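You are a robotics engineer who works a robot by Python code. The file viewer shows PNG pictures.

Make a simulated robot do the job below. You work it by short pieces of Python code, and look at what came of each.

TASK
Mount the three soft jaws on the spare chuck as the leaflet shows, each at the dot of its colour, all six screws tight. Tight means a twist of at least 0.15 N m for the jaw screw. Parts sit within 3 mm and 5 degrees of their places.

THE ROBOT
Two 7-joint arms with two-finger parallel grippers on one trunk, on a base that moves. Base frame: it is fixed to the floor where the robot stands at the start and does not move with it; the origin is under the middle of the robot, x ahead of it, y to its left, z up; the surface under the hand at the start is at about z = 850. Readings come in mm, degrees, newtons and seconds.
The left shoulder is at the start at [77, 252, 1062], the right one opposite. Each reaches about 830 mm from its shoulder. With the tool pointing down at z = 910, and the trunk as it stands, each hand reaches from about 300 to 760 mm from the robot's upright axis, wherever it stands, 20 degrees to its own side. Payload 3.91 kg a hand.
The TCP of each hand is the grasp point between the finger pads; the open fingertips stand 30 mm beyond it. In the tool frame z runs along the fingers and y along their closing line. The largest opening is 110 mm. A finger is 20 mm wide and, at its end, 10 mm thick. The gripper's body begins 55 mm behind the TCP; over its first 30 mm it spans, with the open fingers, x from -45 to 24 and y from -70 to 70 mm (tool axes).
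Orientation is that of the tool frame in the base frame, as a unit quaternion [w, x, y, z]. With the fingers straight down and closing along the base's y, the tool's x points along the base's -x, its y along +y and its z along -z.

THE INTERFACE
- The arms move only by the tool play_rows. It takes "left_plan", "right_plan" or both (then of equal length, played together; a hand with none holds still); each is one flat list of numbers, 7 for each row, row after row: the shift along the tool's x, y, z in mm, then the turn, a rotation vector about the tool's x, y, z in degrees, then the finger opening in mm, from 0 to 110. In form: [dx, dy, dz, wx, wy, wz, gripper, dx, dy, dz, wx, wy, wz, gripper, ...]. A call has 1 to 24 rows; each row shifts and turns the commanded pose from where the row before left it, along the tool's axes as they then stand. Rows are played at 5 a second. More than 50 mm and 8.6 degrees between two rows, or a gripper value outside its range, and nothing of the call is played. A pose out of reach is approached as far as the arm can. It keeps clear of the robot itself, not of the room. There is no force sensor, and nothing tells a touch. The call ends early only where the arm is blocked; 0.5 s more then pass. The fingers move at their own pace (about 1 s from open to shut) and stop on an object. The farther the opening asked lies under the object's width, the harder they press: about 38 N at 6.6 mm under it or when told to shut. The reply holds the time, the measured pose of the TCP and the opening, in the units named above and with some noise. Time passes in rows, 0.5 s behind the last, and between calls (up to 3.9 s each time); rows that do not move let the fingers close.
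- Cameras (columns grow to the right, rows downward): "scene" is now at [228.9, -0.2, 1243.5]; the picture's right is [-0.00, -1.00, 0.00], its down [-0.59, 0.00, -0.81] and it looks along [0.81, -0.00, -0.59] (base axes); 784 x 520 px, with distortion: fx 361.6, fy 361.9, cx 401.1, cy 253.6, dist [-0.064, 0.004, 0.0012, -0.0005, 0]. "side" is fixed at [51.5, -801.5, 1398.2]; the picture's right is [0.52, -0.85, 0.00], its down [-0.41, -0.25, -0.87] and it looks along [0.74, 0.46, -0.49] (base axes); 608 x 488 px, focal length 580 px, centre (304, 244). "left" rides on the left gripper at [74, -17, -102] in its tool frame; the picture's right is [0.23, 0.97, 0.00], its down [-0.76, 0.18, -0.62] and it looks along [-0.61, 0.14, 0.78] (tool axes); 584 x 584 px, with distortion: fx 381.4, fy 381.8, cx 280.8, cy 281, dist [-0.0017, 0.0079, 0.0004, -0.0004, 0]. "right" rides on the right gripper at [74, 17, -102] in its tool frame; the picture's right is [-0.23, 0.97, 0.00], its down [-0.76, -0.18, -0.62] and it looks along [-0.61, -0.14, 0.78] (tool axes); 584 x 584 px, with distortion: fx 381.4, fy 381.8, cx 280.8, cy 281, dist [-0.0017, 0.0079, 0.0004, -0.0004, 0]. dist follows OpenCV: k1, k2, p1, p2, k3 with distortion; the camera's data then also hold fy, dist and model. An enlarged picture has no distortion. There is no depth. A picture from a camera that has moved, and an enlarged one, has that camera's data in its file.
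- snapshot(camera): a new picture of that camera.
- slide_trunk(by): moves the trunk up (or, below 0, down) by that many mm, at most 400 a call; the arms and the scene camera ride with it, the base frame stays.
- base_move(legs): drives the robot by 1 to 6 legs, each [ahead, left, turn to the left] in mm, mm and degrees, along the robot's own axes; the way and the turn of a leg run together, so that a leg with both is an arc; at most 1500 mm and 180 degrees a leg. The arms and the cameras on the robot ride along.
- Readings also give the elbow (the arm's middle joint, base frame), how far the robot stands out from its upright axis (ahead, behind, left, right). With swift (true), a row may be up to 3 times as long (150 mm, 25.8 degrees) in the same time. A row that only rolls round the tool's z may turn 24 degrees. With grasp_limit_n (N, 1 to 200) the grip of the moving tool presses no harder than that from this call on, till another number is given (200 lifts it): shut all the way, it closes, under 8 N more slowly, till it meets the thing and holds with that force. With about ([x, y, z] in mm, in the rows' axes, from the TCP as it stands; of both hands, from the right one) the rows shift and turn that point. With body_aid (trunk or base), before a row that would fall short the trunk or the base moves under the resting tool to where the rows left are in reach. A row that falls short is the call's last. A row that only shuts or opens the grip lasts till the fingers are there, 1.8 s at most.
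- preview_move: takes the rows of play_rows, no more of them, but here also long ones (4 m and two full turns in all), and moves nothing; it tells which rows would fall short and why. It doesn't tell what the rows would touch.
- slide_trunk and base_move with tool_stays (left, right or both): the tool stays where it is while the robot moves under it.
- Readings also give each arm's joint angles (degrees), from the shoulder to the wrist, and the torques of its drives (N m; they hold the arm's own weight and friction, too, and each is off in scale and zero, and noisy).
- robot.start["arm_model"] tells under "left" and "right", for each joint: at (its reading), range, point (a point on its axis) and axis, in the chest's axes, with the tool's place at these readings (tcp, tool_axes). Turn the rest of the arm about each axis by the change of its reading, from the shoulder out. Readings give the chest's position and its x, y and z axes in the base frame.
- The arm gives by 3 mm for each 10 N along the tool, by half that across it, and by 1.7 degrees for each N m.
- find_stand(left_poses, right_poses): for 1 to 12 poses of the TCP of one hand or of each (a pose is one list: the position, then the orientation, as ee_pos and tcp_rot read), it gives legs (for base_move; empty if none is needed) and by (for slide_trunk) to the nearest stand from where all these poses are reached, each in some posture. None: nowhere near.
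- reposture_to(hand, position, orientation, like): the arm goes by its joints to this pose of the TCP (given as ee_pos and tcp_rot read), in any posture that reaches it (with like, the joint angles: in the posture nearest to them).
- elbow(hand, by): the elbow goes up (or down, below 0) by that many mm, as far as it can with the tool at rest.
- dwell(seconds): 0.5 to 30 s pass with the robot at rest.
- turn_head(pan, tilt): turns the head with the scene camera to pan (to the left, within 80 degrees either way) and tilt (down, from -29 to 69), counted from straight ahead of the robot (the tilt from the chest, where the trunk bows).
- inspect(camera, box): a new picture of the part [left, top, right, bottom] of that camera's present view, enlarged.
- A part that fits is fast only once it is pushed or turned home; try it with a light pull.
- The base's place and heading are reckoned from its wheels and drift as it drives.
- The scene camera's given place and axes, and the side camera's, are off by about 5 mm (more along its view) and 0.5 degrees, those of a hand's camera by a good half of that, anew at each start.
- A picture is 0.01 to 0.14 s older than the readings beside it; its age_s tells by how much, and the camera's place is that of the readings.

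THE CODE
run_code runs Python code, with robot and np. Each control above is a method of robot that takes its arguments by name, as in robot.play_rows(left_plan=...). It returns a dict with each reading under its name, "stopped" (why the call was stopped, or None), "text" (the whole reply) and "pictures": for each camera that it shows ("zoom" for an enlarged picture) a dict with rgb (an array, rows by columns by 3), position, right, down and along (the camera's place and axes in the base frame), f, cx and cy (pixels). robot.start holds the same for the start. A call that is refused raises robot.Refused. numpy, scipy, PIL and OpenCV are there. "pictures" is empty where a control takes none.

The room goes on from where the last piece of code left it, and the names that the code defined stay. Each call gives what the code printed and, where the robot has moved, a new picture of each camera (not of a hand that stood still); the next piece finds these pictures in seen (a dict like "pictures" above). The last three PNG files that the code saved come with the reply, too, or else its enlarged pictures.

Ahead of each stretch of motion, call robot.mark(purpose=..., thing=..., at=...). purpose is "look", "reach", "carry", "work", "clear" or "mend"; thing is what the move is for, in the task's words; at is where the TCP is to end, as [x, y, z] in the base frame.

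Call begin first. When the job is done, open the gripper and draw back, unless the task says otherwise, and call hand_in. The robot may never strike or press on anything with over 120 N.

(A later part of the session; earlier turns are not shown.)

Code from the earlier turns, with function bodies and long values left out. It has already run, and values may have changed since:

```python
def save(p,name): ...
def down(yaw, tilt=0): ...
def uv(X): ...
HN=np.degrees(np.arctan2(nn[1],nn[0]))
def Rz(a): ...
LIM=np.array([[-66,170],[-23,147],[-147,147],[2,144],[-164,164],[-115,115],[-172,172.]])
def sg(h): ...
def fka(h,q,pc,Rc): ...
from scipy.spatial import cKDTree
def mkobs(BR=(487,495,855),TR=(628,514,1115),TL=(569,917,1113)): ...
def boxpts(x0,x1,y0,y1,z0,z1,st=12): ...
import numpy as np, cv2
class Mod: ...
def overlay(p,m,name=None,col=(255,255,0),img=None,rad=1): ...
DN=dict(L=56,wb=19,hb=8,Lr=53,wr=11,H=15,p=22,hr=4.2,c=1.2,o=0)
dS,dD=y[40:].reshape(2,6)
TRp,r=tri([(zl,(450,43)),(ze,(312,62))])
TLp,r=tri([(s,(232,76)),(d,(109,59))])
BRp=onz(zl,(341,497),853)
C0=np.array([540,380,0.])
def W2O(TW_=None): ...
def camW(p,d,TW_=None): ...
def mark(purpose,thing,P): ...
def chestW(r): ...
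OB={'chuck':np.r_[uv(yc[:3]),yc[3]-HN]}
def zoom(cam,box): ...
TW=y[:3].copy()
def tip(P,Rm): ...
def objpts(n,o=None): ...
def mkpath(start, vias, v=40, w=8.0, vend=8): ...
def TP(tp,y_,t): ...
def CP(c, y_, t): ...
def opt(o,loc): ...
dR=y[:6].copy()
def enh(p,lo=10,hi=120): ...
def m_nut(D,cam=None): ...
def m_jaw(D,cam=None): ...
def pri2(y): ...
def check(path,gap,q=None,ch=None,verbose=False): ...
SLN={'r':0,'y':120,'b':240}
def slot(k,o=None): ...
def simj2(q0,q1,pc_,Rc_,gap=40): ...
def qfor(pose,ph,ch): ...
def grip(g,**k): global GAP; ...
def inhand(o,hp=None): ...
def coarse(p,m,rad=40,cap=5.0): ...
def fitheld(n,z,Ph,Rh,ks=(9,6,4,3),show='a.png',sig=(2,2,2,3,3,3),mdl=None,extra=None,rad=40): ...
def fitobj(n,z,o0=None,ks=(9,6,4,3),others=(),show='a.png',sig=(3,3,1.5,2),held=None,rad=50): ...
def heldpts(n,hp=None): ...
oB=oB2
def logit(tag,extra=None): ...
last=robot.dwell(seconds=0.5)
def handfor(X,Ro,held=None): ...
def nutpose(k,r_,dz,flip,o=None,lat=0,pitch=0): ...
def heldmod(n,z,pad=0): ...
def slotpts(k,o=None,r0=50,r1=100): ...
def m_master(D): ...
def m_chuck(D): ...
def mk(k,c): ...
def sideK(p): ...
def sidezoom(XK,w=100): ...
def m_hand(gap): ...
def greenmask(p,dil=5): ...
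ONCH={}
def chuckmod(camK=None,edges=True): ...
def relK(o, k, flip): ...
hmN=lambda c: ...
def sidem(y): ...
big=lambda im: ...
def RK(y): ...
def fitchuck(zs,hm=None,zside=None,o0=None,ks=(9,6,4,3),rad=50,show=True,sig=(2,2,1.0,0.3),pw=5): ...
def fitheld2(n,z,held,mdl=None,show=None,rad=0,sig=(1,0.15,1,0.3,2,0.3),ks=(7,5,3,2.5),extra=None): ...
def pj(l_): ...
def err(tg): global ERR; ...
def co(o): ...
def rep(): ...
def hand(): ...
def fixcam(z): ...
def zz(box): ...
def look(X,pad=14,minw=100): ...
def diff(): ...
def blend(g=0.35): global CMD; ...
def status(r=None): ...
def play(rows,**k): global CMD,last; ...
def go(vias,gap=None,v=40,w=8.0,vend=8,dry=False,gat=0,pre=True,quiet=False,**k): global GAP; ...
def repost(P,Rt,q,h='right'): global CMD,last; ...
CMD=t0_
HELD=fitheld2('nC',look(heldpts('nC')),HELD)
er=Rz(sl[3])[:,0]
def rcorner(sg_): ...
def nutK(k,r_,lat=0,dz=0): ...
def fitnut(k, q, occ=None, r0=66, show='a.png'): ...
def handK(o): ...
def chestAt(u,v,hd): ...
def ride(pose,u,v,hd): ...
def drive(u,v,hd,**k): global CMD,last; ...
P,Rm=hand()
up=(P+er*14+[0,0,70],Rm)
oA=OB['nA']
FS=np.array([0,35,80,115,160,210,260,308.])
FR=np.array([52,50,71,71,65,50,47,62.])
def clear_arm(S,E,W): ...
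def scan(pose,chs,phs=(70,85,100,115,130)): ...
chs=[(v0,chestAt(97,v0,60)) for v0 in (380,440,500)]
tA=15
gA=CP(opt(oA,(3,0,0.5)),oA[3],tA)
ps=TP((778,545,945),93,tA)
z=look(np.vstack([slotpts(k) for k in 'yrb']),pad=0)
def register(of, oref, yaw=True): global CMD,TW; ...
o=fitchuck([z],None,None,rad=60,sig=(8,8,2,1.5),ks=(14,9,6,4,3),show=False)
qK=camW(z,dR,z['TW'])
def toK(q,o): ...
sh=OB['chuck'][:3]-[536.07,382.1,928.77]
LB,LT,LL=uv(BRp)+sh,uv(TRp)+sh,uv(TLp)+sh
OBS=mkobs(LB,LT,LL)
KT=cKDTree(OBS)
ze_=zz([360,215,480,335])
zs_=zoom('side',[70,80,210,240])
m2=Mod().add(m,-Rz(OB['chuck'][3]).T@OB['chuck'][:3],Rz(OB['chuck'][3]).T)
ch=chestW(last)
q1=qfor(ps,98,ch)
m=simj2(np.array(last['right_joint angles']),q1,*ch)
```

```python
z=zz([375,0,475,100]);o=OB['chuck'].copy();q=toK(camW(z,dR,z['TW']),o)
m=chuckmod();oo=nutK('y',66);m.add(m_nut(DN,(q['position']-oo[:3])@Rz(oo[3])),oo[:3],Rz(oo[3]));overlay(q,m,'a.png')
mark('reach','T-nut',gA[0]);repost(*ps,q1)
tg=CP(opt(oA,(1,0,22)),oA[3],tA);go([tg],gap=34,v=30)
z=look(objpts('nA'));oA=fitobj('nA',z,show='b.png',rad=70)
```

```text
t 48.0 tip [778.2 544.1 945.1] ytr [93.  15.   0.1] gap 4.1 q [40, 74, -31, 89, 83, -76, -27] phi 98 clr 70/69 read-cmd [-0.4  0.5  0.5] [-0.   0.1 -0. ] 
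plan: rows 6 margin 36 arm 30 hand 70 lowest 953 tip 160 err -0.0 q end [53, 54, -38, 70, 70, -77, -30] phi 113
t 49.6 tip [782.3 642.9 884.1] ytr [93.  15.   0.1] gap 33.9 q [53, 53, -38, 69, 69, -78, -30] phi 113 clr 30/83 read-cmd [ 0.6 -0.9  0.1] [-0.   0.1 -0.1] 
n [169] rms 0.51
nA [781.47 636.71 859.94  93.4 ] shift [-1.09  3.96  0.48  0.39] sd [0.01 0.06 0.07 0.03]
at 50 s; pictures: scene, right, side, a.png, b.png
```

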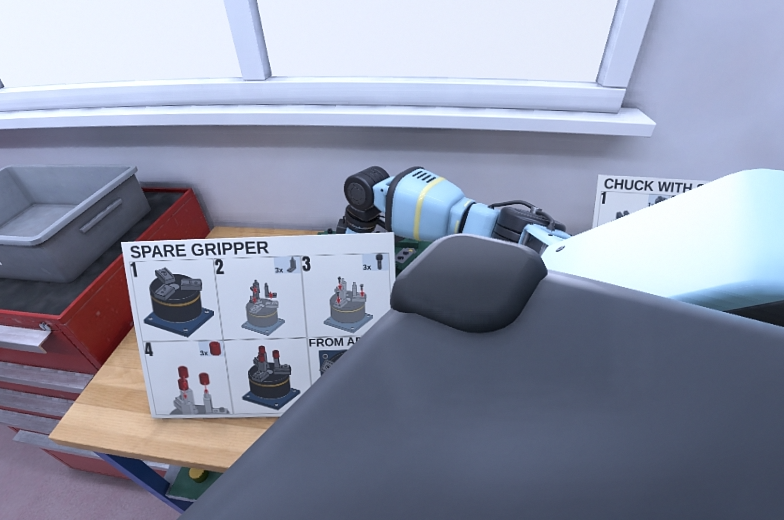

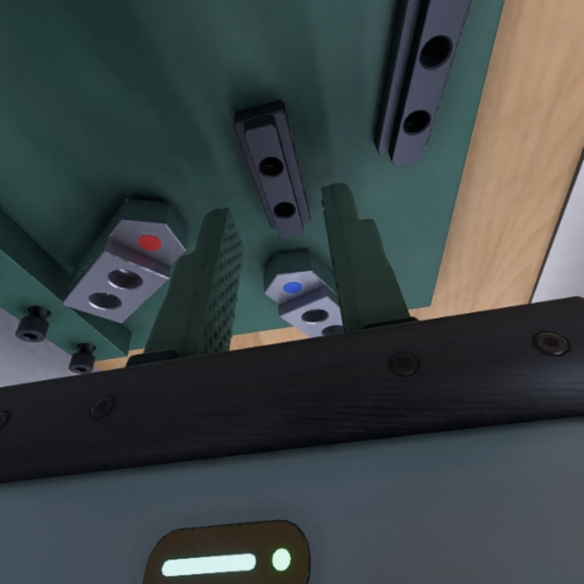

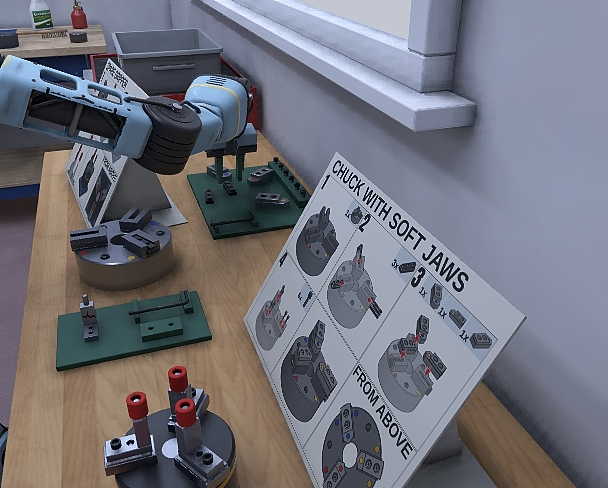

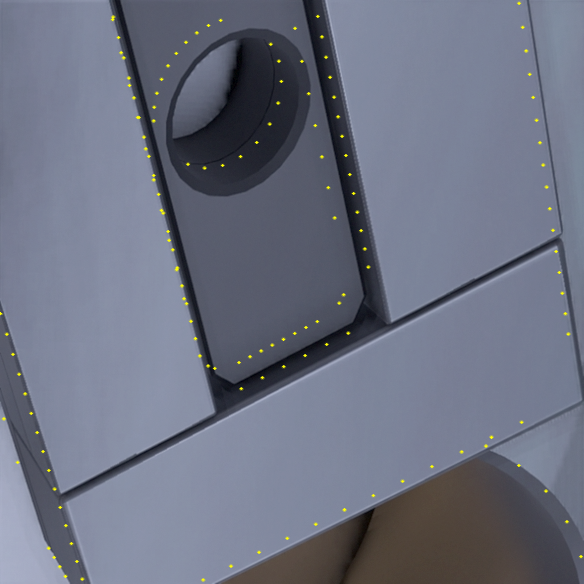

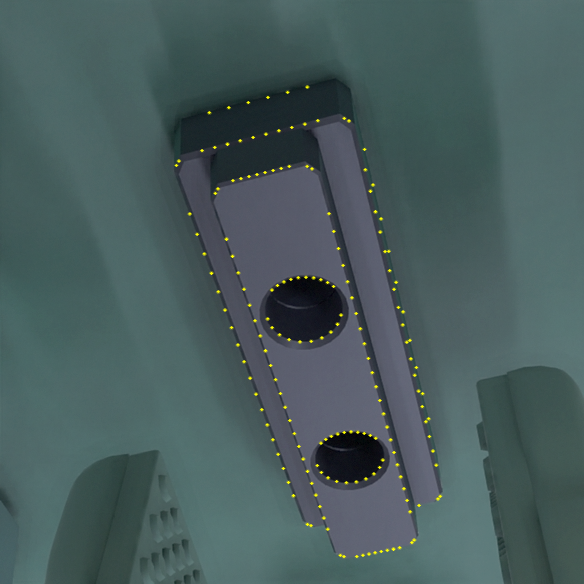

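```python
def flat_held(o,t_):
    Ph,Rh=inhand(o);Ph[1]=0;return Ph,Rh
def picknut(n,o,cx,t_,force=25,cz=0.4):
    global HELD
    g=CP(opt(o,(cx,0,cz)),o[3],t_);go([g],v=15,vend=4,pre=False,quiet=True)
    o2=fitobj(n,look(objpts(n,o)),o,show=None,rad=20);P,Rm=hand();print('corner in nut',(P+Rm@[10,0,30]-o2[:3])@Rz(o2[3]))
    grip(5,grasp_limit_n=force);Ph,_=inhand(o2);Ph[1]=0;HELD=(Ph,down(0,t_).T)
    HELD=fitheld2(n,look(heldpts(n)),HELD,rad=15);return o2
oA=picknut('nA',oA,3,tA)
mark('carry','T-nut',nutpose('r',86,0.9,0)[0])
P,Rm=hand();go([(P+[0,-3,22],Rm)],v=12,vend=4,pre=False)
HELD=fitheld2('nA',look(heldpts('nA')),HELD,show='a.png')
```

```text
n [178] rms 0.44
nA [781.14 636.25 860.3   93.34] shift [-0.33 -0.46  0.36 -0.06] sd [0.01 0.03 0.04 0.03]
corner in nut [ 3.44 -0.35  0.04]
gap 18.4
n [152] rms 0.48
held shift [ 0.12 -0.04  0.04 -0.06  0.09  0.11] at [13.45 -0.04 29.19]
t 52.7 tip [780.7 646.3 884.9] ytr [93.4 15.  -0. ] gap 18.4 q [53, 53, -38, 70, 68, -78, -30] phi 114 clr 27/84 read-cmd [0.7 0.6 1. ] [ 0.  -0.4  0. ] 
n [147] rms 0.44
held shift [-0.03 -0.01  0.06 -0.04 -0.01  0.08] at [13.42 -0.05 29.25]
at 53 s; pictures: scene, right, side, a.png
```

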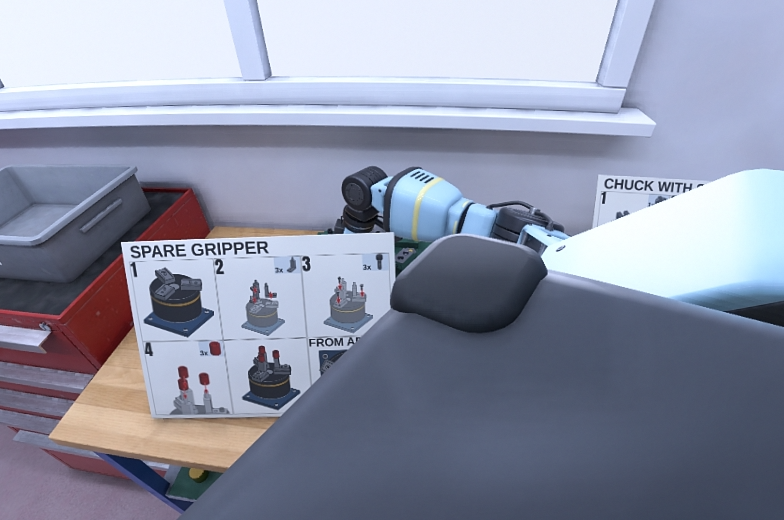

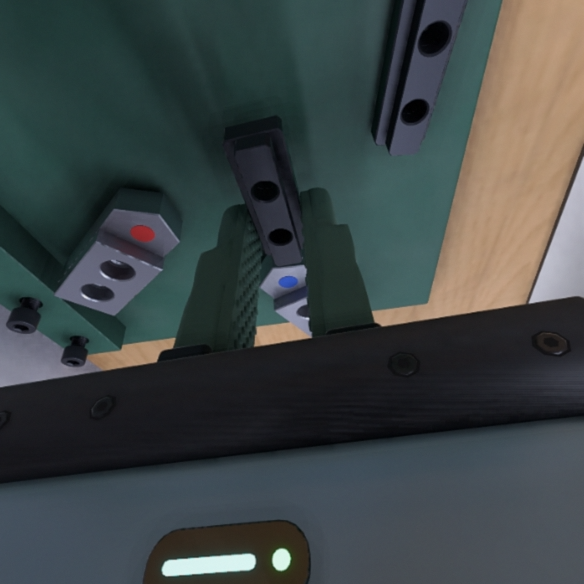

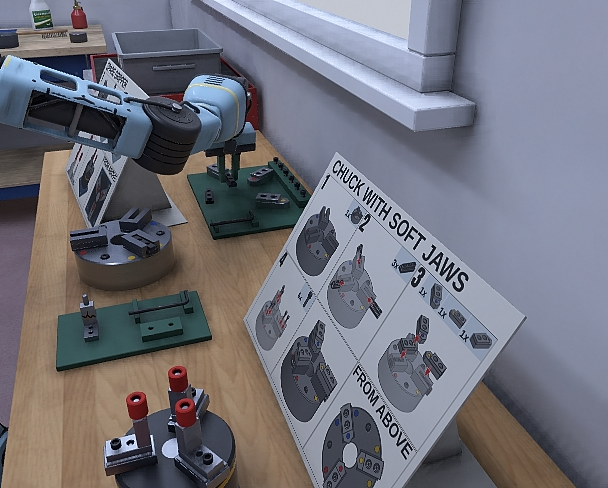

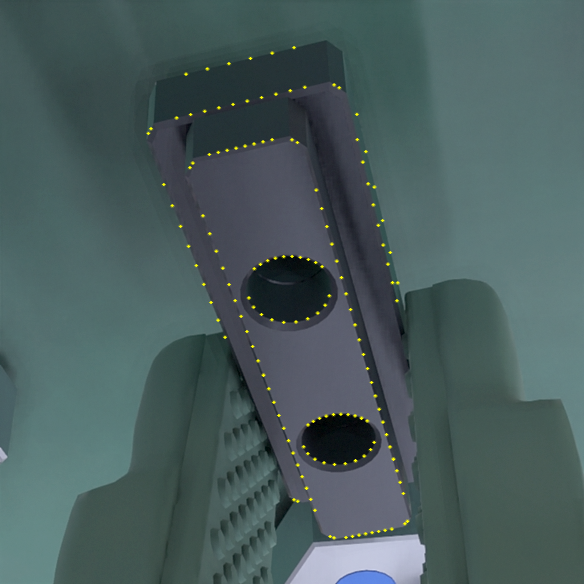

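```python
P,Rm=hand();up=TP((785,625,985),100,tA);p1=go([(P+[0,-4,40],Rm),up],dry=True);qu=check.q
tg=nutpose('r',86+28+7,14,0)
for v0 in (130,170):
    ch=chestAt(96,v0,60);st_=ride(up,96,v0,60)
    vias=[TP((640,370,1000),140,tA),TP(opt(slot('r'),(105,0,50)),175,tA),tg,nutpose('r',117,0.9,0),nutpose('r',90,0.9,0)]
    print(v0,tip(*st_));check(mkpath(st_,vias,v=45),20,qu,ch,verbose=(v0==130))
```

```text
plan: rows 5 margin 25 arm 29 hand 56 lowest 968 tip 163 err -0.0 q end [59, 59, -35, 76, 75, -90, -34] phi 116
130 [787.16 333.3  985.  ]
[779. 337. 987.] [ 61  59 -35  77  75 -91 -36] phi 116 [  24.   60.   60. 1057.  194.   -0.]
[760. 344. 991.] [ 61  59 -35  79  76 -92 -39] phi 116 [  23.   71.   73. 1061.  204.   -0.]
[734. 352. 995.] [ 61  58 -36  83  77 -94 -42] phi 116 [  21.   85.   92. 1065.  215.   -0.]
[707. 359. 998.] [ 61  57 -37  86  78 -95 -45] phi 116 [  20.  100.  113. 1068.  196.   -0.]
[678. 365. 999.] [ 61  56 -37  90  80 -97 -48] phi 117 [  18.  112.  132. 1069.  174.   -0.]
[ 647.  369. 1000.] [ 61  55 -38  93  80 -98 -51] phi 117 [  17.  124.  119. 1070.  156.   -0.]
[608. 372. 999.] [ 61  54 -39  99  81 -99 -52] phi 117 [  16.  126.   96. 1069.  139.   -0.]
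[566. 375. 998.] [  61   51  -41  104   82 -100  -51] phi 117 [  15.  125.   88. 1067.  129.   -0.]
[523. 377. 994.] [  61   49  -43  108   81 -101  -51] phi 118 [  14.  126.   93. 1064.  129.   -0.]
[481. 379. 989.] [  61   45  -45  112   81 -102  -51] phi 119 [  13.  128.  101. 1058.  139.   -0.]
[441. 379. 980.] [  61   42  -48  114   80 -103  -52] phi 120 [  12.  132.  117. 1050.  153.   -0.]
[412. 379. 955.] [  59   39  -52  115   76 -101  -54] phi 120 [  14.  134.  127. 1025.  160.   -0.]
[404. 379. 921.] [ 56  38 -54 113  73 -98 -58] phi 120 [ 17. 134. 118. 991. 151.  -0.]
[423. 379. 914.] [ 56  40 -54 111  73 -97 -61] phi 119 [ 18. 132. 102. 983. 139.  -0.]
[434. 379. 914.] [ 56  41 -53 110  74 -97 -63] phi 118 [ 18. 129.  94. 983. 134.  -0.]
plan: rows 15 margin 12 arm 59 hand 59 lowest 983 tip 129 err -0.0 q end [56, 41, -53, 110, 74, -97, -63] phi 118
170 [787.16 373.3  985.  ]
plan: rows 15 margin 13 arm 59 hand 59 lowest 983 tip 131 err -0.0 q end [52, 46, -51, 118, 74, -96, -62] phi 116
at 53 s; pictures: none, as the robot has not moved
```

```python
go([(P+[0,-4,40],Rm),up]);drive(96,170,60)
tg=nutpose('r',86+28+6,25,0)
go([TP((640,372,1000),140,tA),TP(opt(slot('r'),(100,0,52)),175,tA),tg],v=45,vend=6)
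z=look(slotpts('r',r0=26,r1=90),pad=5)
oK=fitchuck([z],hmN,None,rad=80,sig=(8,8,2,1.5),ks=(14,9,6,4,3));relK(oK,'r',0)
save(zoom('side',[30,90,200,270]),'b.png');save(zoom('scene',[230,180,480,400]),'c.png')
```

```text
plan: rows 5 margin 25 arm 29 hand 56 lowest 968 tip 163 err -0.0 q end [59, 59, -35, 76, 75, -90, -34] phi 116
t 54.1 tip [785.4 624.7 985.3] ytr [99.9 15.1 -0.1] gap 18.4 q [59, 59, -34, 77, 74, -90, -34] phi 116 clr 57/56 read-cmd [ 0.7 -0.6  0.6] [ 0.2 -0.1 -0.2] 
ride clearance [ 56.  56. 187. 984.]
base [ 98.12 174.89] 60.7 None
t 56.3 tip [787.2 384.9 985.9] ytr [100.3  15.1  -0.1] gap 18.4 q [59, 59, -34, 76, 74, -90, -34] phi 116 clr 55/53 read-cmd [ 0.5 -4.9  1.3] [ 0.1 -0.  -0.2] 
plan: rows 14 margin 13 arm 58 hand 58 lowest 1007 tip 129 err -0.0 q end [52, 44, -51, 123, 75, -99, -54] phi 118
t 59.5 tip [404.8 378.6 937.6] ytr [-179.3   15.    -0.2] gap 18.4 q [51, 44, -51, 124, 74, -99, -54] phi 119 clr 123/125 read-cmd [ 0.8 -1.  -0.2] [ 0.1 -0.1 -0.1] 
n [149] rms 0.68
chuck [537.76 385.4  929.06 180.9    0.     0.  ] shift [0.26 4.9  1.36 0.34 0.   0.  ] sd [0.06 0.06 0.13 0.05 0.03 0.03]
part in slot frame r 119.86 lat 4.74 z 5.76 roll,pitch,yaw [-0.04  0.08 -0.38]
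at 60 s; pictures: scene, right, left, side, a.png, b.png, c.png
```

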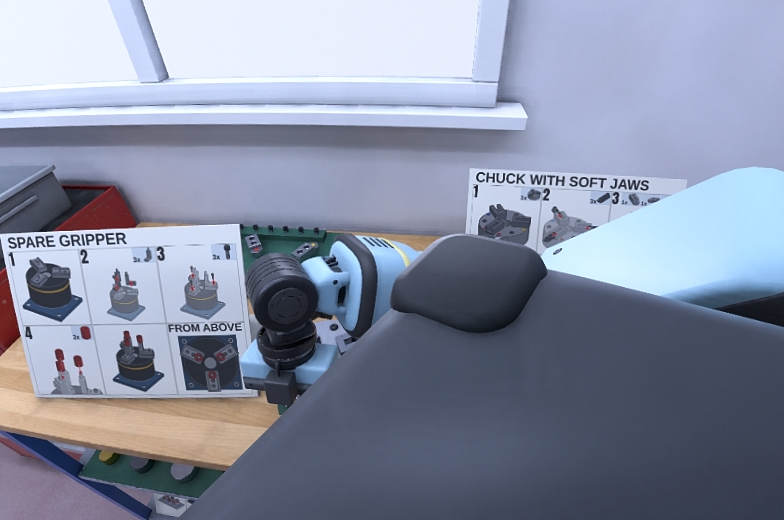

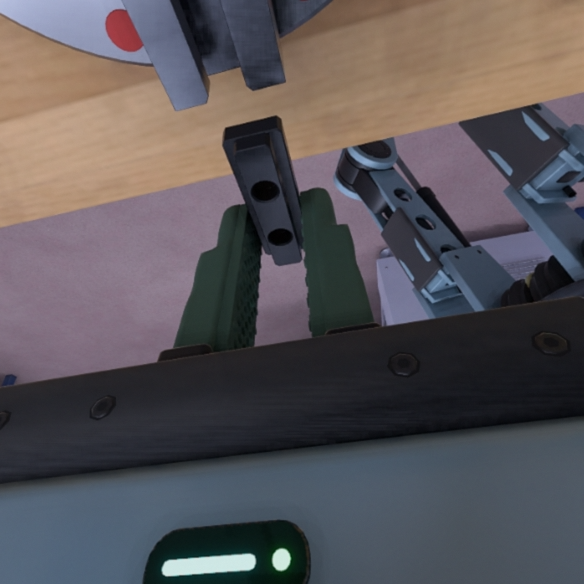

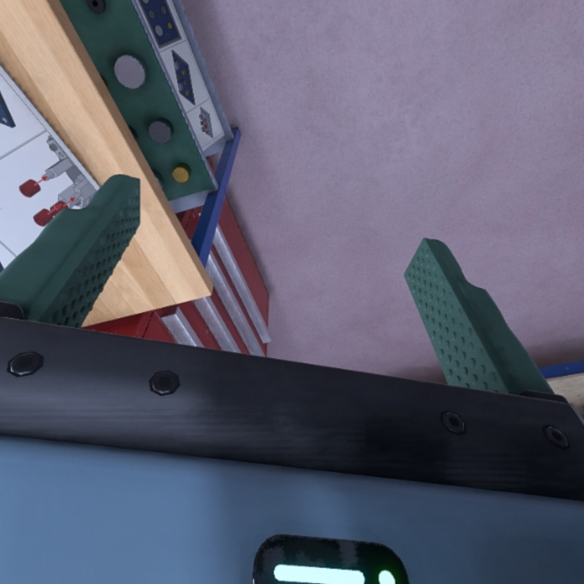

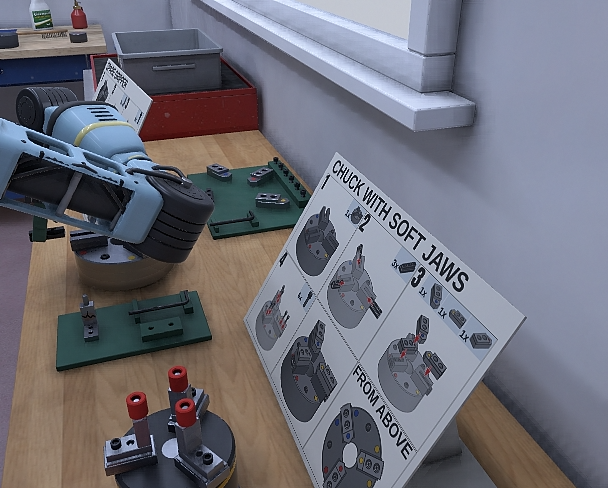

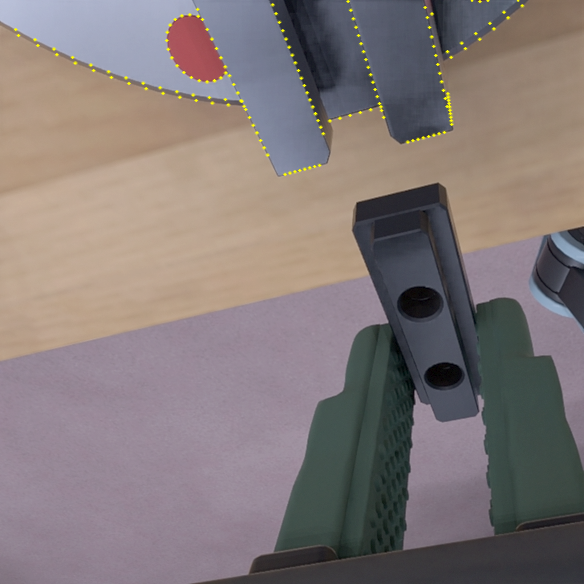

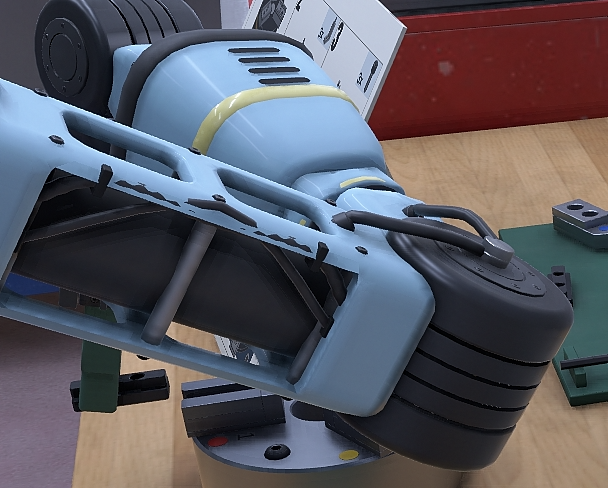

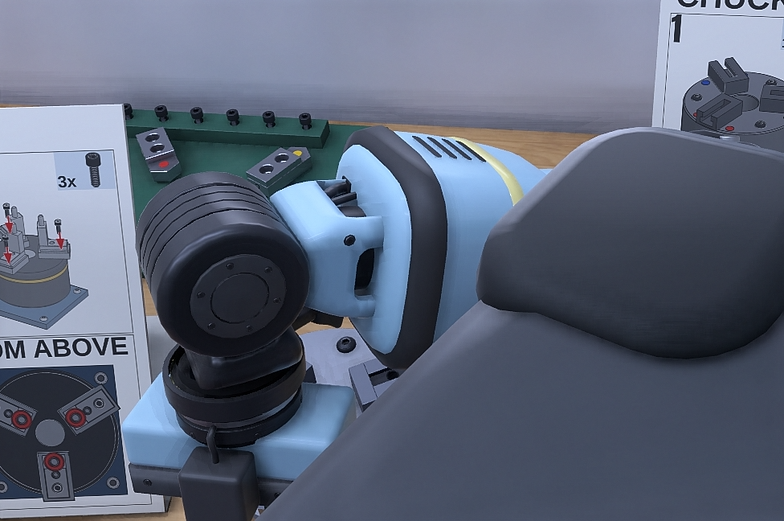

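```python
zs_=zoom('side',[28,205,118,277]);oK=fitchuck([z],hmN,zs_,oK,rad=0,sig=(2,2,1.5,0.5));relK(oK,'r',0)
register(oK,OB['chuck']);oK=np.r_[OB['chuck'][:2],oK[2],OB['chuck'][3]]
zh=zoom('scene',[240,320,345,425]);qh=camW(zh,dS);P,Rm=hand()
m=Mod()
for x in (-23,-45):
    for a,b in (((x,-20,-55),(x,20,-55)),((x,-20,-100),(x,20,-100)),((x,-20,-55),(x,-20,-100)),((x,20,-55),(x,20,-100))): m.seg(a,b,14)
for a,b in (((-22,-57,-55),(-22,57,-55)),((-22,-57,-55),(-22,-57,-100)),((-22,57,-55),(-22,57,-100)),((-22,-57,-100),(22,-57,-100))): m.seg(a,b,20)
overlay(qh,Mod().add(m,P,Rm),'c.png')
go([nutpose('r',86+28+3,0.9,0,oK)],v=12,vend=3,pre=False)
z=look(slotpts('r',r0=50,r1=100),pad=5);zs_=zoom('side',[30,215,110,279]);HELD=fitheld2('nA',look(heldpts('nA')),HELD)
oK=fitchuck([z],hmN,zs_,oK,rad=15,sig=(1,1,1,0.3));relK(oK,'r',0);
```

```text
n [149] rms 0.54
 hand only [537.93 385.32 929.45 180.94  -0.01  -0.  ]
n [150, 91, 91] rms 0.57
chuck [537.6  385.41 928.92 180.8   -0.01  -0.03] shift [-0.17  0.01 -0.14 -0.09 -0.01 -0.03] sd [0.02 0.04 0.05 0.03 0.02 0.02]
part in slot frame r 119.68 lat 4.95 z 5.90 roll,pitch,yaw [-0.04  0.08 -0.28]
TW [-4.21  2.53  0.15]
t 60.7 tip [407.4 379.1 914.8] ytr [-179.3   15.1   -0.2] gap 18.4 q [50, 44, -52, 121, 72, -97, -57] phi 118 clr 124/112 read-cmd [ 1.1 -1.3 -1.4] [ 0.2 -0.2 -0.3] 
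n [149] rms 0.44
held shift [-0.04 -0.02  0.14 -0.07 -0.04  0.04] at [13.38 -0.07 29.39]
n [192] rms 0.81
 hand only [537.38 381.28 929.84 180.71   0.05   0.03]
n [182, 102, 102] rms 0.78
chuck [536.61 381.3  928.74 180.65   0.05  -0.03] shift [-0.89  0.8  -0.17  0.09  0.05 -0.03] sd [0.03 0.04 0.06 0.04 0.03 0.03]
part in slot frame r 116.19 lat 0.60 z -16.86 roll,pitch,yaw [ 0.07 -0.04 -0.11]
at 61 s; pictures: scene, right, side, c.png, a.png
```

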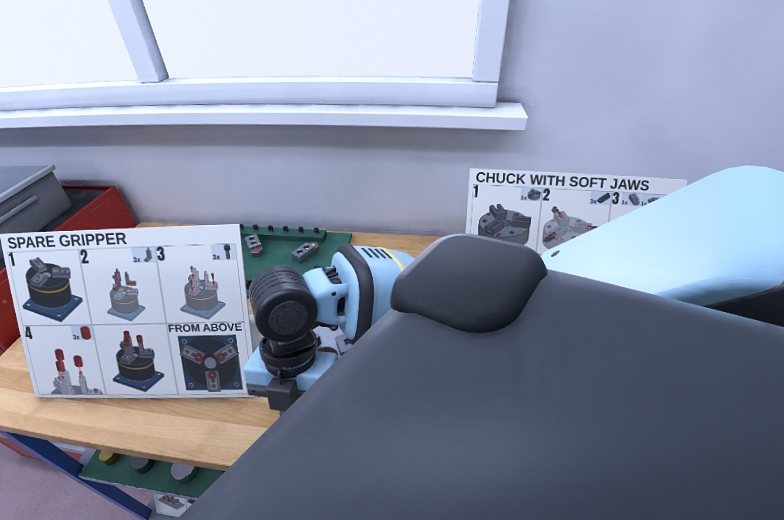

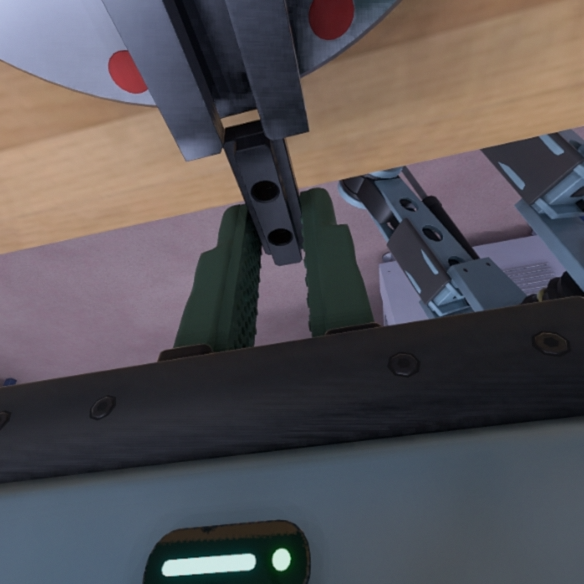

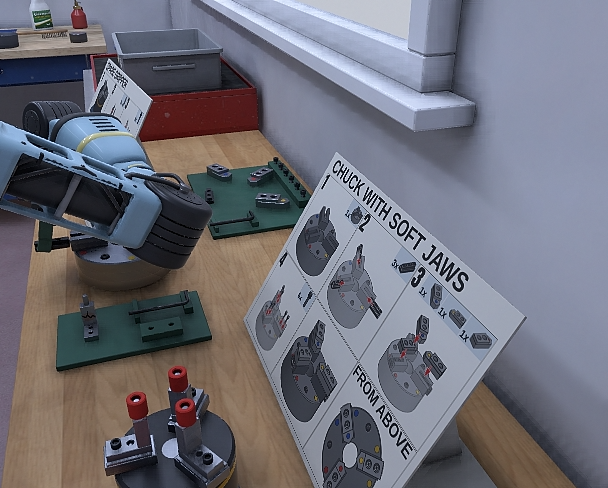

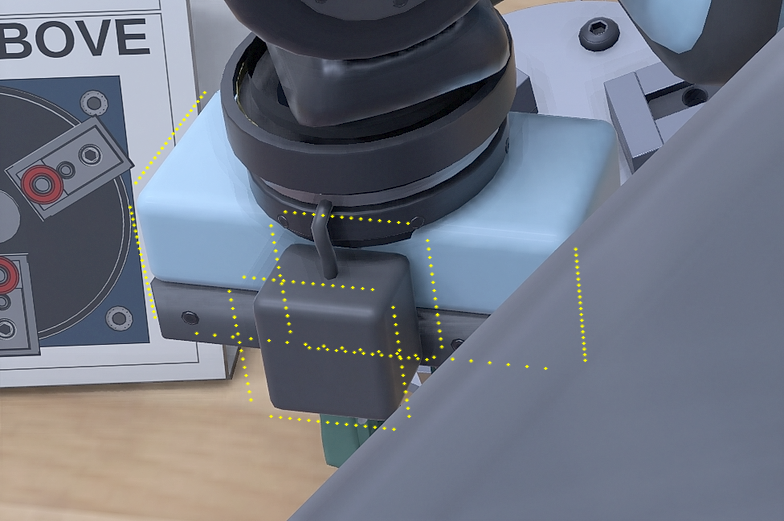

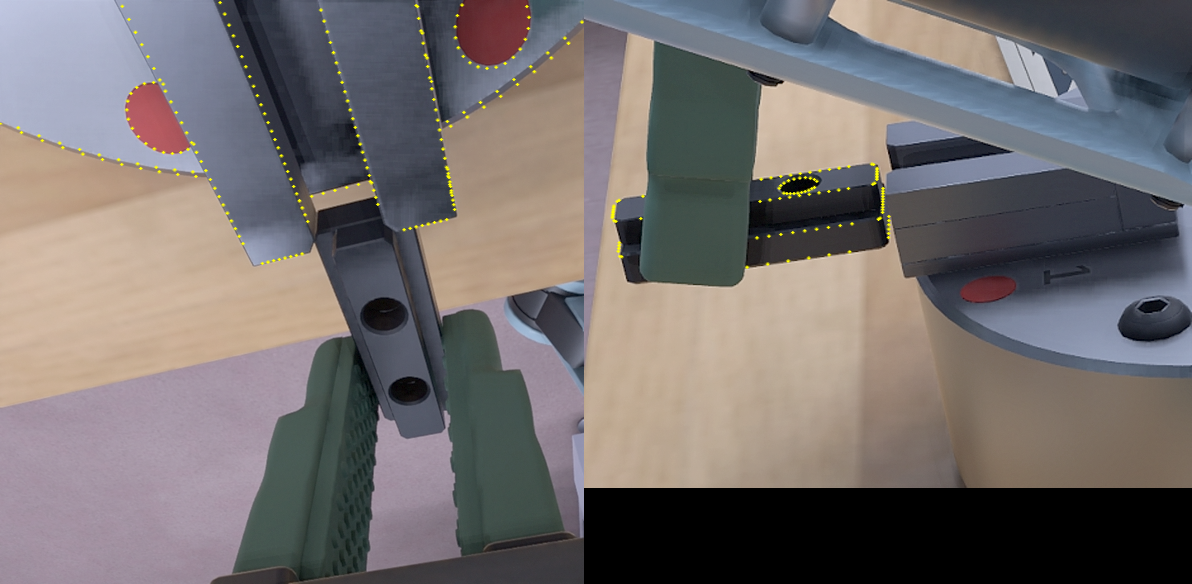

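```python
def handpts(h,gap=40):
    s_=-sg(h);yy=max(50,gap/2+16)
    return np.vstack([boxpts(-23,23,-58,58,-100,-55,8),boxpts(-10,10,-yy,yy,-72,-45),boxpts(-45,-23,-18,18,-90,-55,6),boxpts(58,98,17*s_-22,17*s_+22,-132,-92)])
mark('carry','T-nut',nutpose('r',89.5,0.9,0,oK)[0])
go([nutpose('r',115,0.85,0,oK),nutpose('r',108,0.85,0,oK),nutpose('r',89.5,0.8,0,oK)],v=6,vend=1.5,pre=False)
z=look(slotpts('r',r0=50,r1=100),pad=5);zs_=zoom('side',[36,215,116,279]);HELD=fitheld2('nA',look(heldpts('nA')),HELD)
oK=fitchuck([z],hmN,zs_,oK,rad=15,sig=(1,1,1,0.3));relK(oK,'r',0);
```

```text
t 62.4 tip [434.  380.  914.6] ytr [-179.2   15.    -0.2] gap 18.4 q [50, 46, -51, 118, 73, -96, -61] phi 116 clr 122/94 read-cmd [ 1.1 -1.2 -0.7] [ 0.1 -0.2 -0.1] 
n [122] rms 0.42
held shift [ 0.   -0.02  0.02 -0.03  0.01 -0.01] at [13.38 -0.09 29.41]
n [249] rms 0.75
 hand only [537.28 380.88 929.32 180.73  -0.02  -0.01]
n [239, 50, 50] rms 0.72
chuck [537.12 380.8  928.92 180.7   -0.     0.02] shift [ 0.51 -0.5   0.18  0.05 -0.    0.02] sd [0.02 0.03 0.05 0.03 0.02 0.02]
part in slot frame r 90.01 lat -0.60 z -17.19 roll,pitch,yaw [ 0.03  0.01 -0.03]
at 62 s; pictures: scene, right, side, a.png
```

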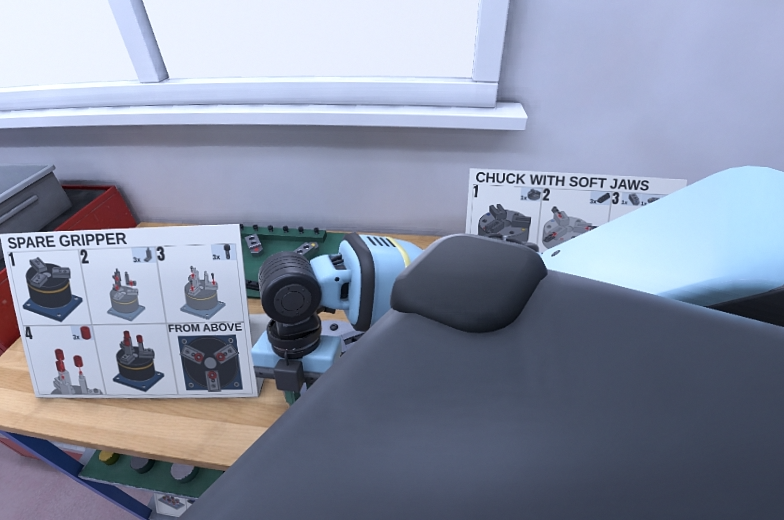

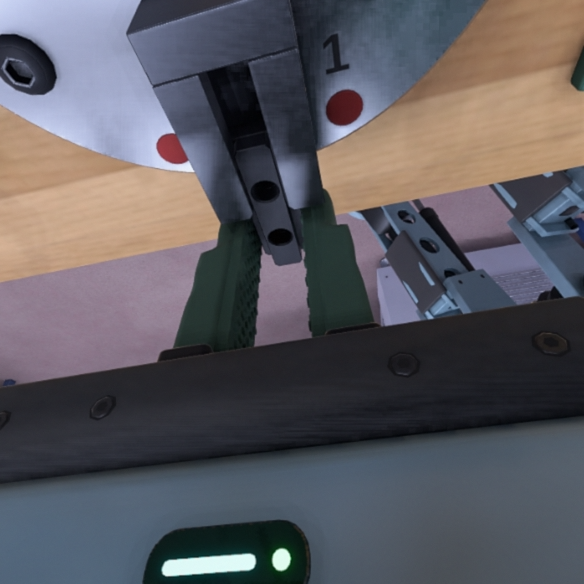

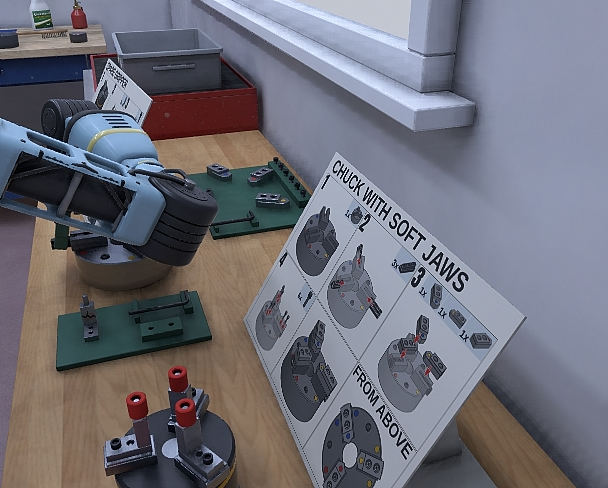

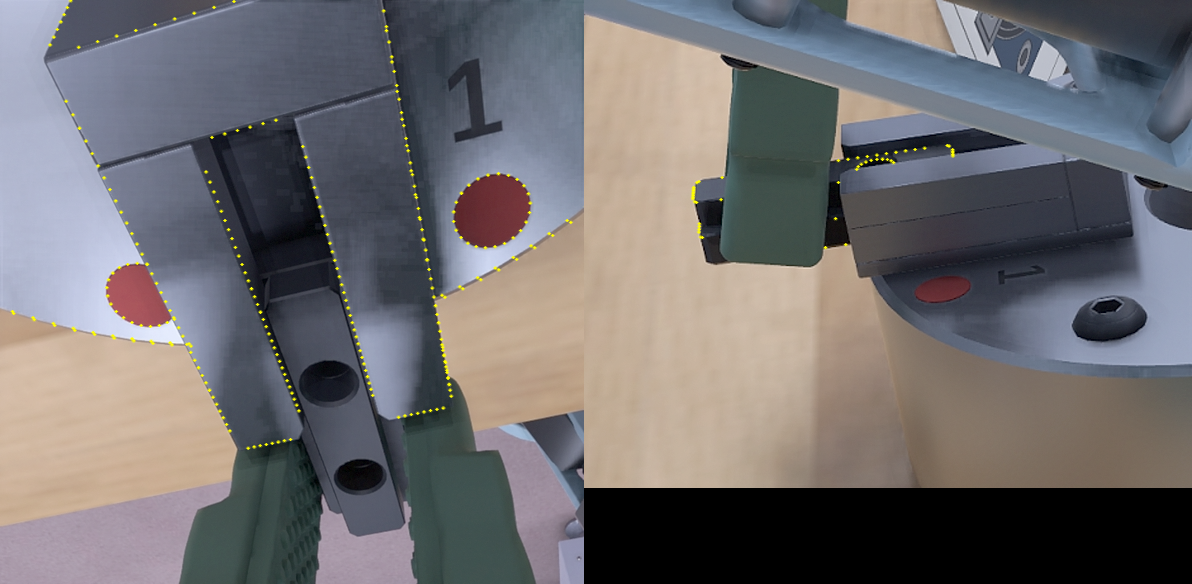

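```python
def pushhome(k,o,r_back,r_end,open_=27,dz=0):
    sl=slot(k,o);P,Rm=hand();er=Rz(sl[3])[:,0];r0_=((P+Rm@[10,0,30]-sl[:3])@Rz(sl[3]));print('corner',r0_);r0_=r0_[0]
    mark('work','T-nut',P+er*(r_end-r0_))
    grip(open_);go([(P+er*(r_back-r0_)+[0,0,dz],Rm)],v=20,pre=False,quiet=True);grip(3)
    save(sidezoom([Rz(SLN[k])@[95,0,-10]],70),'b.png')
    go([(P+er*(r_end-r0_)+[0,0,dz],Rm)],v=8,vend=2,pre=False);return er
er=pushhome('r',oK,123.5,95.7)
z=look(slotpts('r',r0=30,r1=100),pad=5);o3=fitchuck([z],None,None,oK,rad=0,sig=(1,1,0.3,0.3),show=False)
yn=fitnut('r',toK(camW(z,dR,z['TW']),o3),handK(o3))
```

```text
corner [ 93.42  -0.5  -16.89]
gap 27.4
gap 4.2
t 66.5 tip [431.8 380.  914.6] ytr [-179.2   15.    -0.2] gap 4.5 q [50, 46, -51, 118, 73, -96, -61] phi 117 clr 123/95 read-cmd [ 0.9 -0.8  0. ] [ 0.  -0.1 -0. ] 
n [257] rms 0.81
chuck [538.7  380.66 928.95 180.74  -0.05  -0.02] shift [ 1.58 -0.15  0.03  0.04 -0.05 -0.02] sd [0.04 0.04 0.04 0.03 0.03 0.03]
n [88] rms 0.60
nut r [66.25 -0.03  0.01] [0.03 0.02 0.03]
at 66 s; pictures: scene, right, side, b.png, a.png
```

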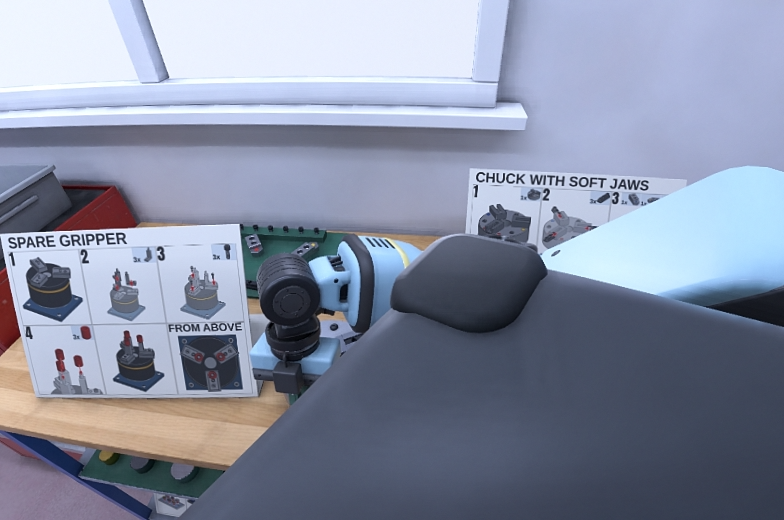

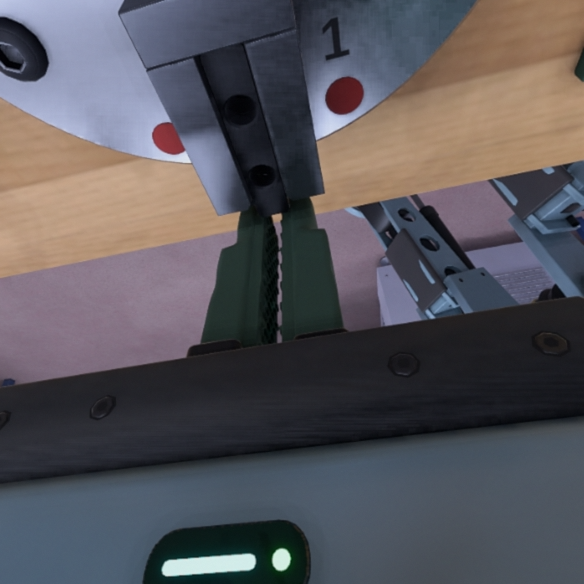

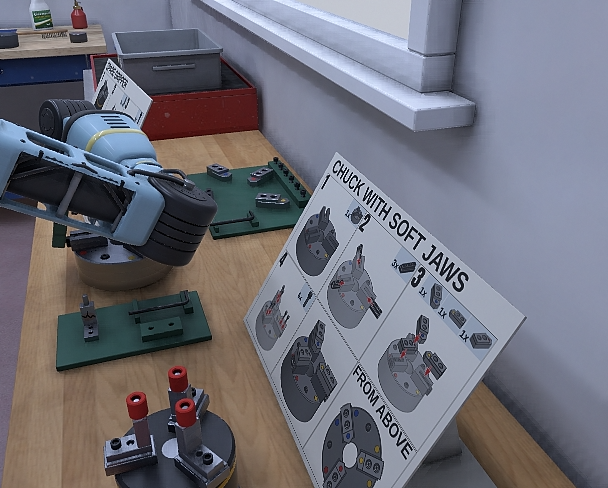

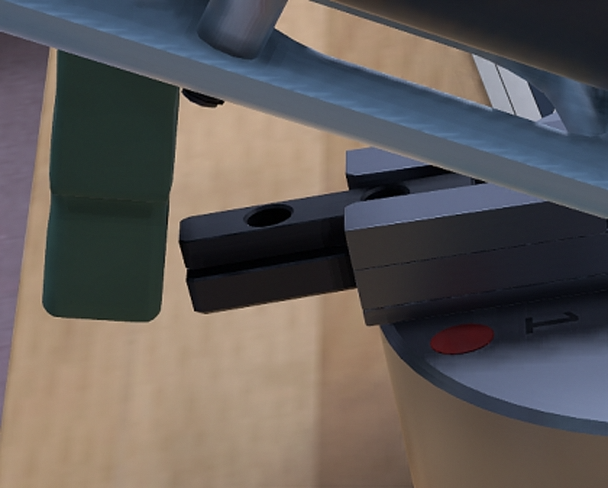

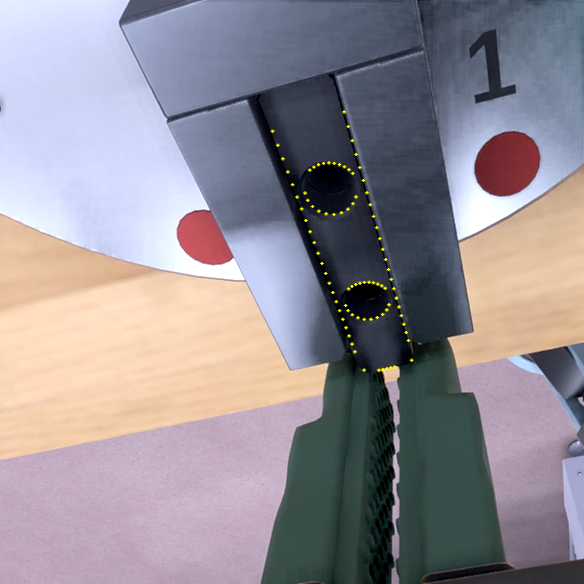

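```python
ONCH['nr']=('n',nutK('r',66));OB['chuck'][2]=928.5
sl=slot('b')
def clear2(ps,gap=20):
    P,Rm=ps;X=handpts('right',gap);d=KT.query(X@Rm.T+P)[0];c=KT.query(np.array([P-Rm[:,2]*k for k in (115,135,160,190)]))[0]-np.array([46,46,48,52])
    return round(d.min(),1),X[d.argmin()].round().tolist(),round(c.min())
for t in (18,22,26,30):
    print(t,[(rr,clear2(CP(opt(sl,(rr,0,-16.5)),sl[3],t))) for rr in (118,127)],'high',clear2(CP(opt(sl,(120,0,8)),sl[3],t)))
for t in (22,26):
    print('B',t);scan(CP(opt(oB,(2,0,0.6)),oB[3],t),[(v0,chestAt(97,v0,60)) for v0 in (210,240,280)],(85,100,115,130))
    print('ib',t);scan(CP(opt(sl,(118,0,-16.5)),sl[3],t),[(v0,chestAt(97,v0,60)) for v0 in (170,210,240,280)],(85,100,115,130))
```

```text
18 [(118, (np.float64(3.2), [-45.0, 18.0, -83.0], 12)), (127, (np.float64(1.3), [-14.0, 41.0, -55.0], 4))] high (np.float64(0.8), [-45.0, 18.0, -69.0], 15)
22 [(118, (np.float64(6.4), [-23.0, 41.0, -55.0], 20)), (127, (np.float64(2.4), [-23.0, 41.0, -55.0], 12))] high (np.float64(2.1), [-45.0, 18.0, -62.0], 24)
26 [(118, (np.float64(10.5), [-45.0, 18.0, -69.0], 29)), (127, (np.float64(4.5), [-23.0, 33.0, -55.0], 20))] high (np.float64(3.9), [-45.0, 18.0, -55.0], 32)
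30 [(118, (np.float64(13.5), [-45.0, 18.0, -55.0], 36)), (127, (np.float64(9.0), [-23.0, 41.0, -55.0], 28))] high (np.float64(9.9), [-45.0, 18.0, -55.0], 40)
B 22
    210 ['11(m43,q2 33,q4 45)', '13(m43,q2 33,q4 45)', '13(m43,q2 30,q4 45)', '11(m43,q2 27,q4 45)']
    240 ['16(m54,q2 40,q4 56)', '18(m54,q2 39,q4 56)', '18(m50,q2 36,q4 56)', '16(m43,q2 31,q4 56)']
    280 ['20(m57,q2 48,q4 67)', '21(m56,q2 47,q4 67)', '21(m48,q2 43,q4 67)', '19(m40,q2 36,q4 67)']
ib 22
    170 ['60(m41,q2 51,q4 102)', '60(m41,q2 50,q4 102)', '60(m31,q2 45,q4 102)', '60(m23,q2 36,q4 102)']
    210 ['60(m34,q2 57,q4 109)', '60(m34,q2 56,q4 109)', '60(m30,q2 49,q4 109)', '60(m21,q2 40,q4 109)']
    240 ['60(m28,q2 62,q4 115)', '60(m28,q2 60,q4 115)', '60(m28,q2 52,q4 115)', '60(m21,q2 42,q4 115)']
    280 ['60(m22,q2 69,q4 121)', '60(m22,q2 65,q4 121)', '60(m22,q2 56,q4 121)', '60(m20,q2 44,q4 121)']
B 26
    210 ['23(m49,q2 37,q4 51)', '25(m49,q2 36,q4 51)', '25(m49,q2 33,q4 51)', '23(m49,q2 29,q4 51)']
    240 ['27(m56,q2 43,q4 60)', '29(m58,q2 42,q4 60)', '29(m53,q2 38,q4 60)', '26(m47,q2 33,q4 60)']
    280 ['29(m58,q2 51,q4 70)', '32(m60,q2 49,q4 70)', '31(m52,q2 44,q4 70)', '29(m44,q2 38,q4 70)']
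ib 26
    170 ['71(m38,q2 52,q4 105)', '71(m38,q2 51,q4 105)', '71(m34,q2 46,q4 105)', '71(m26,q2 37,q4 105)']
    210 ['71(m31,q2 59,q4 112)', '71(m31,q2 57,q4 112)', '71(m31,q2 50,q4 112)', '71(m25,q2 40,q4 112)']
    240 ['71(m26,q2 64,q4 117)', '71(m26,q2 61,q4 117)', '71(m26,q2 53,q4 117)', '71(m24,q2 42,q4 117)']
    280 ['71(m20,q2 71,q4 123)', '71(m20,q2 66,q4 123)', '71(m20,q2 56,q4 123)', '71(m20,q2 44,q4 123)']
at 66 s; pictures: none, as the robot has not moved
```

```python
P,Rm=hand();tB=27;oB=OB['nB'];gB=CP(opt(oB,(3,0,0.3)),oB[3],tB)
up=(P+er*8+[0,0,60],Rm);mark('clear','T-nut',up[0]);go([(P+er*6+[0,0,6],Rm),up],v=30)
mark('reach','T-nut',gB[0]);
vias=[TP((540,345,1005),140,20),TP((690,420,975),95,tB),TP((728,555,915),82,tB),CP(opt(oB,(0,0,22)),oB[3],tB)]
ch=chestAt(97,250,60);st_=ride(hand(),97,250,60);print(tip(*st_));check(mkpath(st_,[TP((540,400,1005),140,20)]+vias[1:]+[gB],v=45),34,None,ch,verbose=True);drive(97,250,60,dry=True)
```

```text
plan: rows 4 margin 12 arm 124 hand 104 lowest 994 tip 141 err -0.0 q end [56, 45, -48, 122, 80, -103, -55] phi 119
t 67.7 tip [423.8 379.9 974.6] ytr [-179.2   15.    -0.2] gap 4.1 q [58, 46, -50, 122, 81, -101, -54] phi 117 clr 124/127 read-cmd [ 2.3 -0.3 -1.3] [ 0.  -0.2 -0.1] 
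[425.41 455.53 974.63]
[432. 450. 978.] [  58   48  -48  124   83 -101  -53] phi 116 [  14.  108.   71. 1048.  114.   -0.]
[448. 437. 986.] [ 56  53 -45 126  84 -99 -50] phi 114 [  16.  119.   87. 1054.  112.   -0.]
[469. 423. 993.] [ 53  59 -41 127  87 -95 -46] phi 112 [  17.  122.   76. 1062.  111.   -0.]
[491. 412. 999.] [ 50  65 -38 128  89 -91 -43] phi 108 [  16.  128.   77. 1067.  110.   -0.]
[ 513.  404. 1003.] [ 47  70 -35 127  91 -87 -40] phi 105 [  17.  135.   82. 1071.  109.   -0.]
[ 536.  400. 1005.] [ 45  74 -33 126  92 -83 -38] phi 102 [  18.  140.   78. 1072.  107.   -0.]
[ 560.  400. 1004.] [ 42  78 -32 124  93 -78 -35] phi 98 [  20.  146.   79. 1070.  104.   -0.]
[ 588.  402. 1001.] [ 40  80 -31 121  93 -73 -32] phi 95 [  23.  151.   89. 1067.  106.   -0.]
[617. 404. 997.] [ 39  82 -31 117  93 -69 -30] phi 93 [  27.  152.   94. 1061.  112.   -0.]
[644. 408. 991.] [ 38  83 -31 114  92 -66 -26] phi 92 [  30.  141.  102. 1055.  124.   -0.]
[669. 413. 984.] [ 37  82 -32 111  90 -63 -21] phi 91 [  33.  130.  107. 1047.  137.   -0.]
[688. 419. 976.] [ 37  81 -32 109  87 -60 -15] phi 92 [  35.  122.  110. 1038.  149.   -0.]
[707. 450. 959.] [ 41  73 -33 103  79 -64 -10] phi 99 [  41.  115.   95. 1022.  155.   -0.]
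[717. 488. 943.] [ 46  64 -36  96  73 -67  -8] phi 106 [  48.  102.   75. 1006.  136.   -0.]
[725. 528. 927.] [ 51  56 -38  88  67 -69  -6] phi 112 [ 46.  70.  62. 989. 119.  -0.]
[729. 567. 910.] [ 55  49 -41  80  63 -68  -5] phi 116 [ 47.  46.  46. 973. 110.  -0.]
[731. 602. 897.] [ 59  43 -42  71  60 -67  -8] phi 119 [ 48.  37.  39. 960. 111.  -0.]
[732. 614. 878.] [ 60  40 -43  66  59 -65 -10] phi 120 [ 50.  30.  45. 940. 107.  -0.]
[732. 615. 866.] [ 59  39 -43  64  59 -63 -11] phi 120 [ 52.  32.  50. 928. 106.  -0.]
plan: rows 19 margin 14 arm 29 hand 38 lowest 928 tip 104 err -0.0 q end [59, 39, -43, 64, 59, -63, -11] phi 120
ride clearance [106.  66. 116. 974.]
at 68 s; pictures: scene, right, side
```

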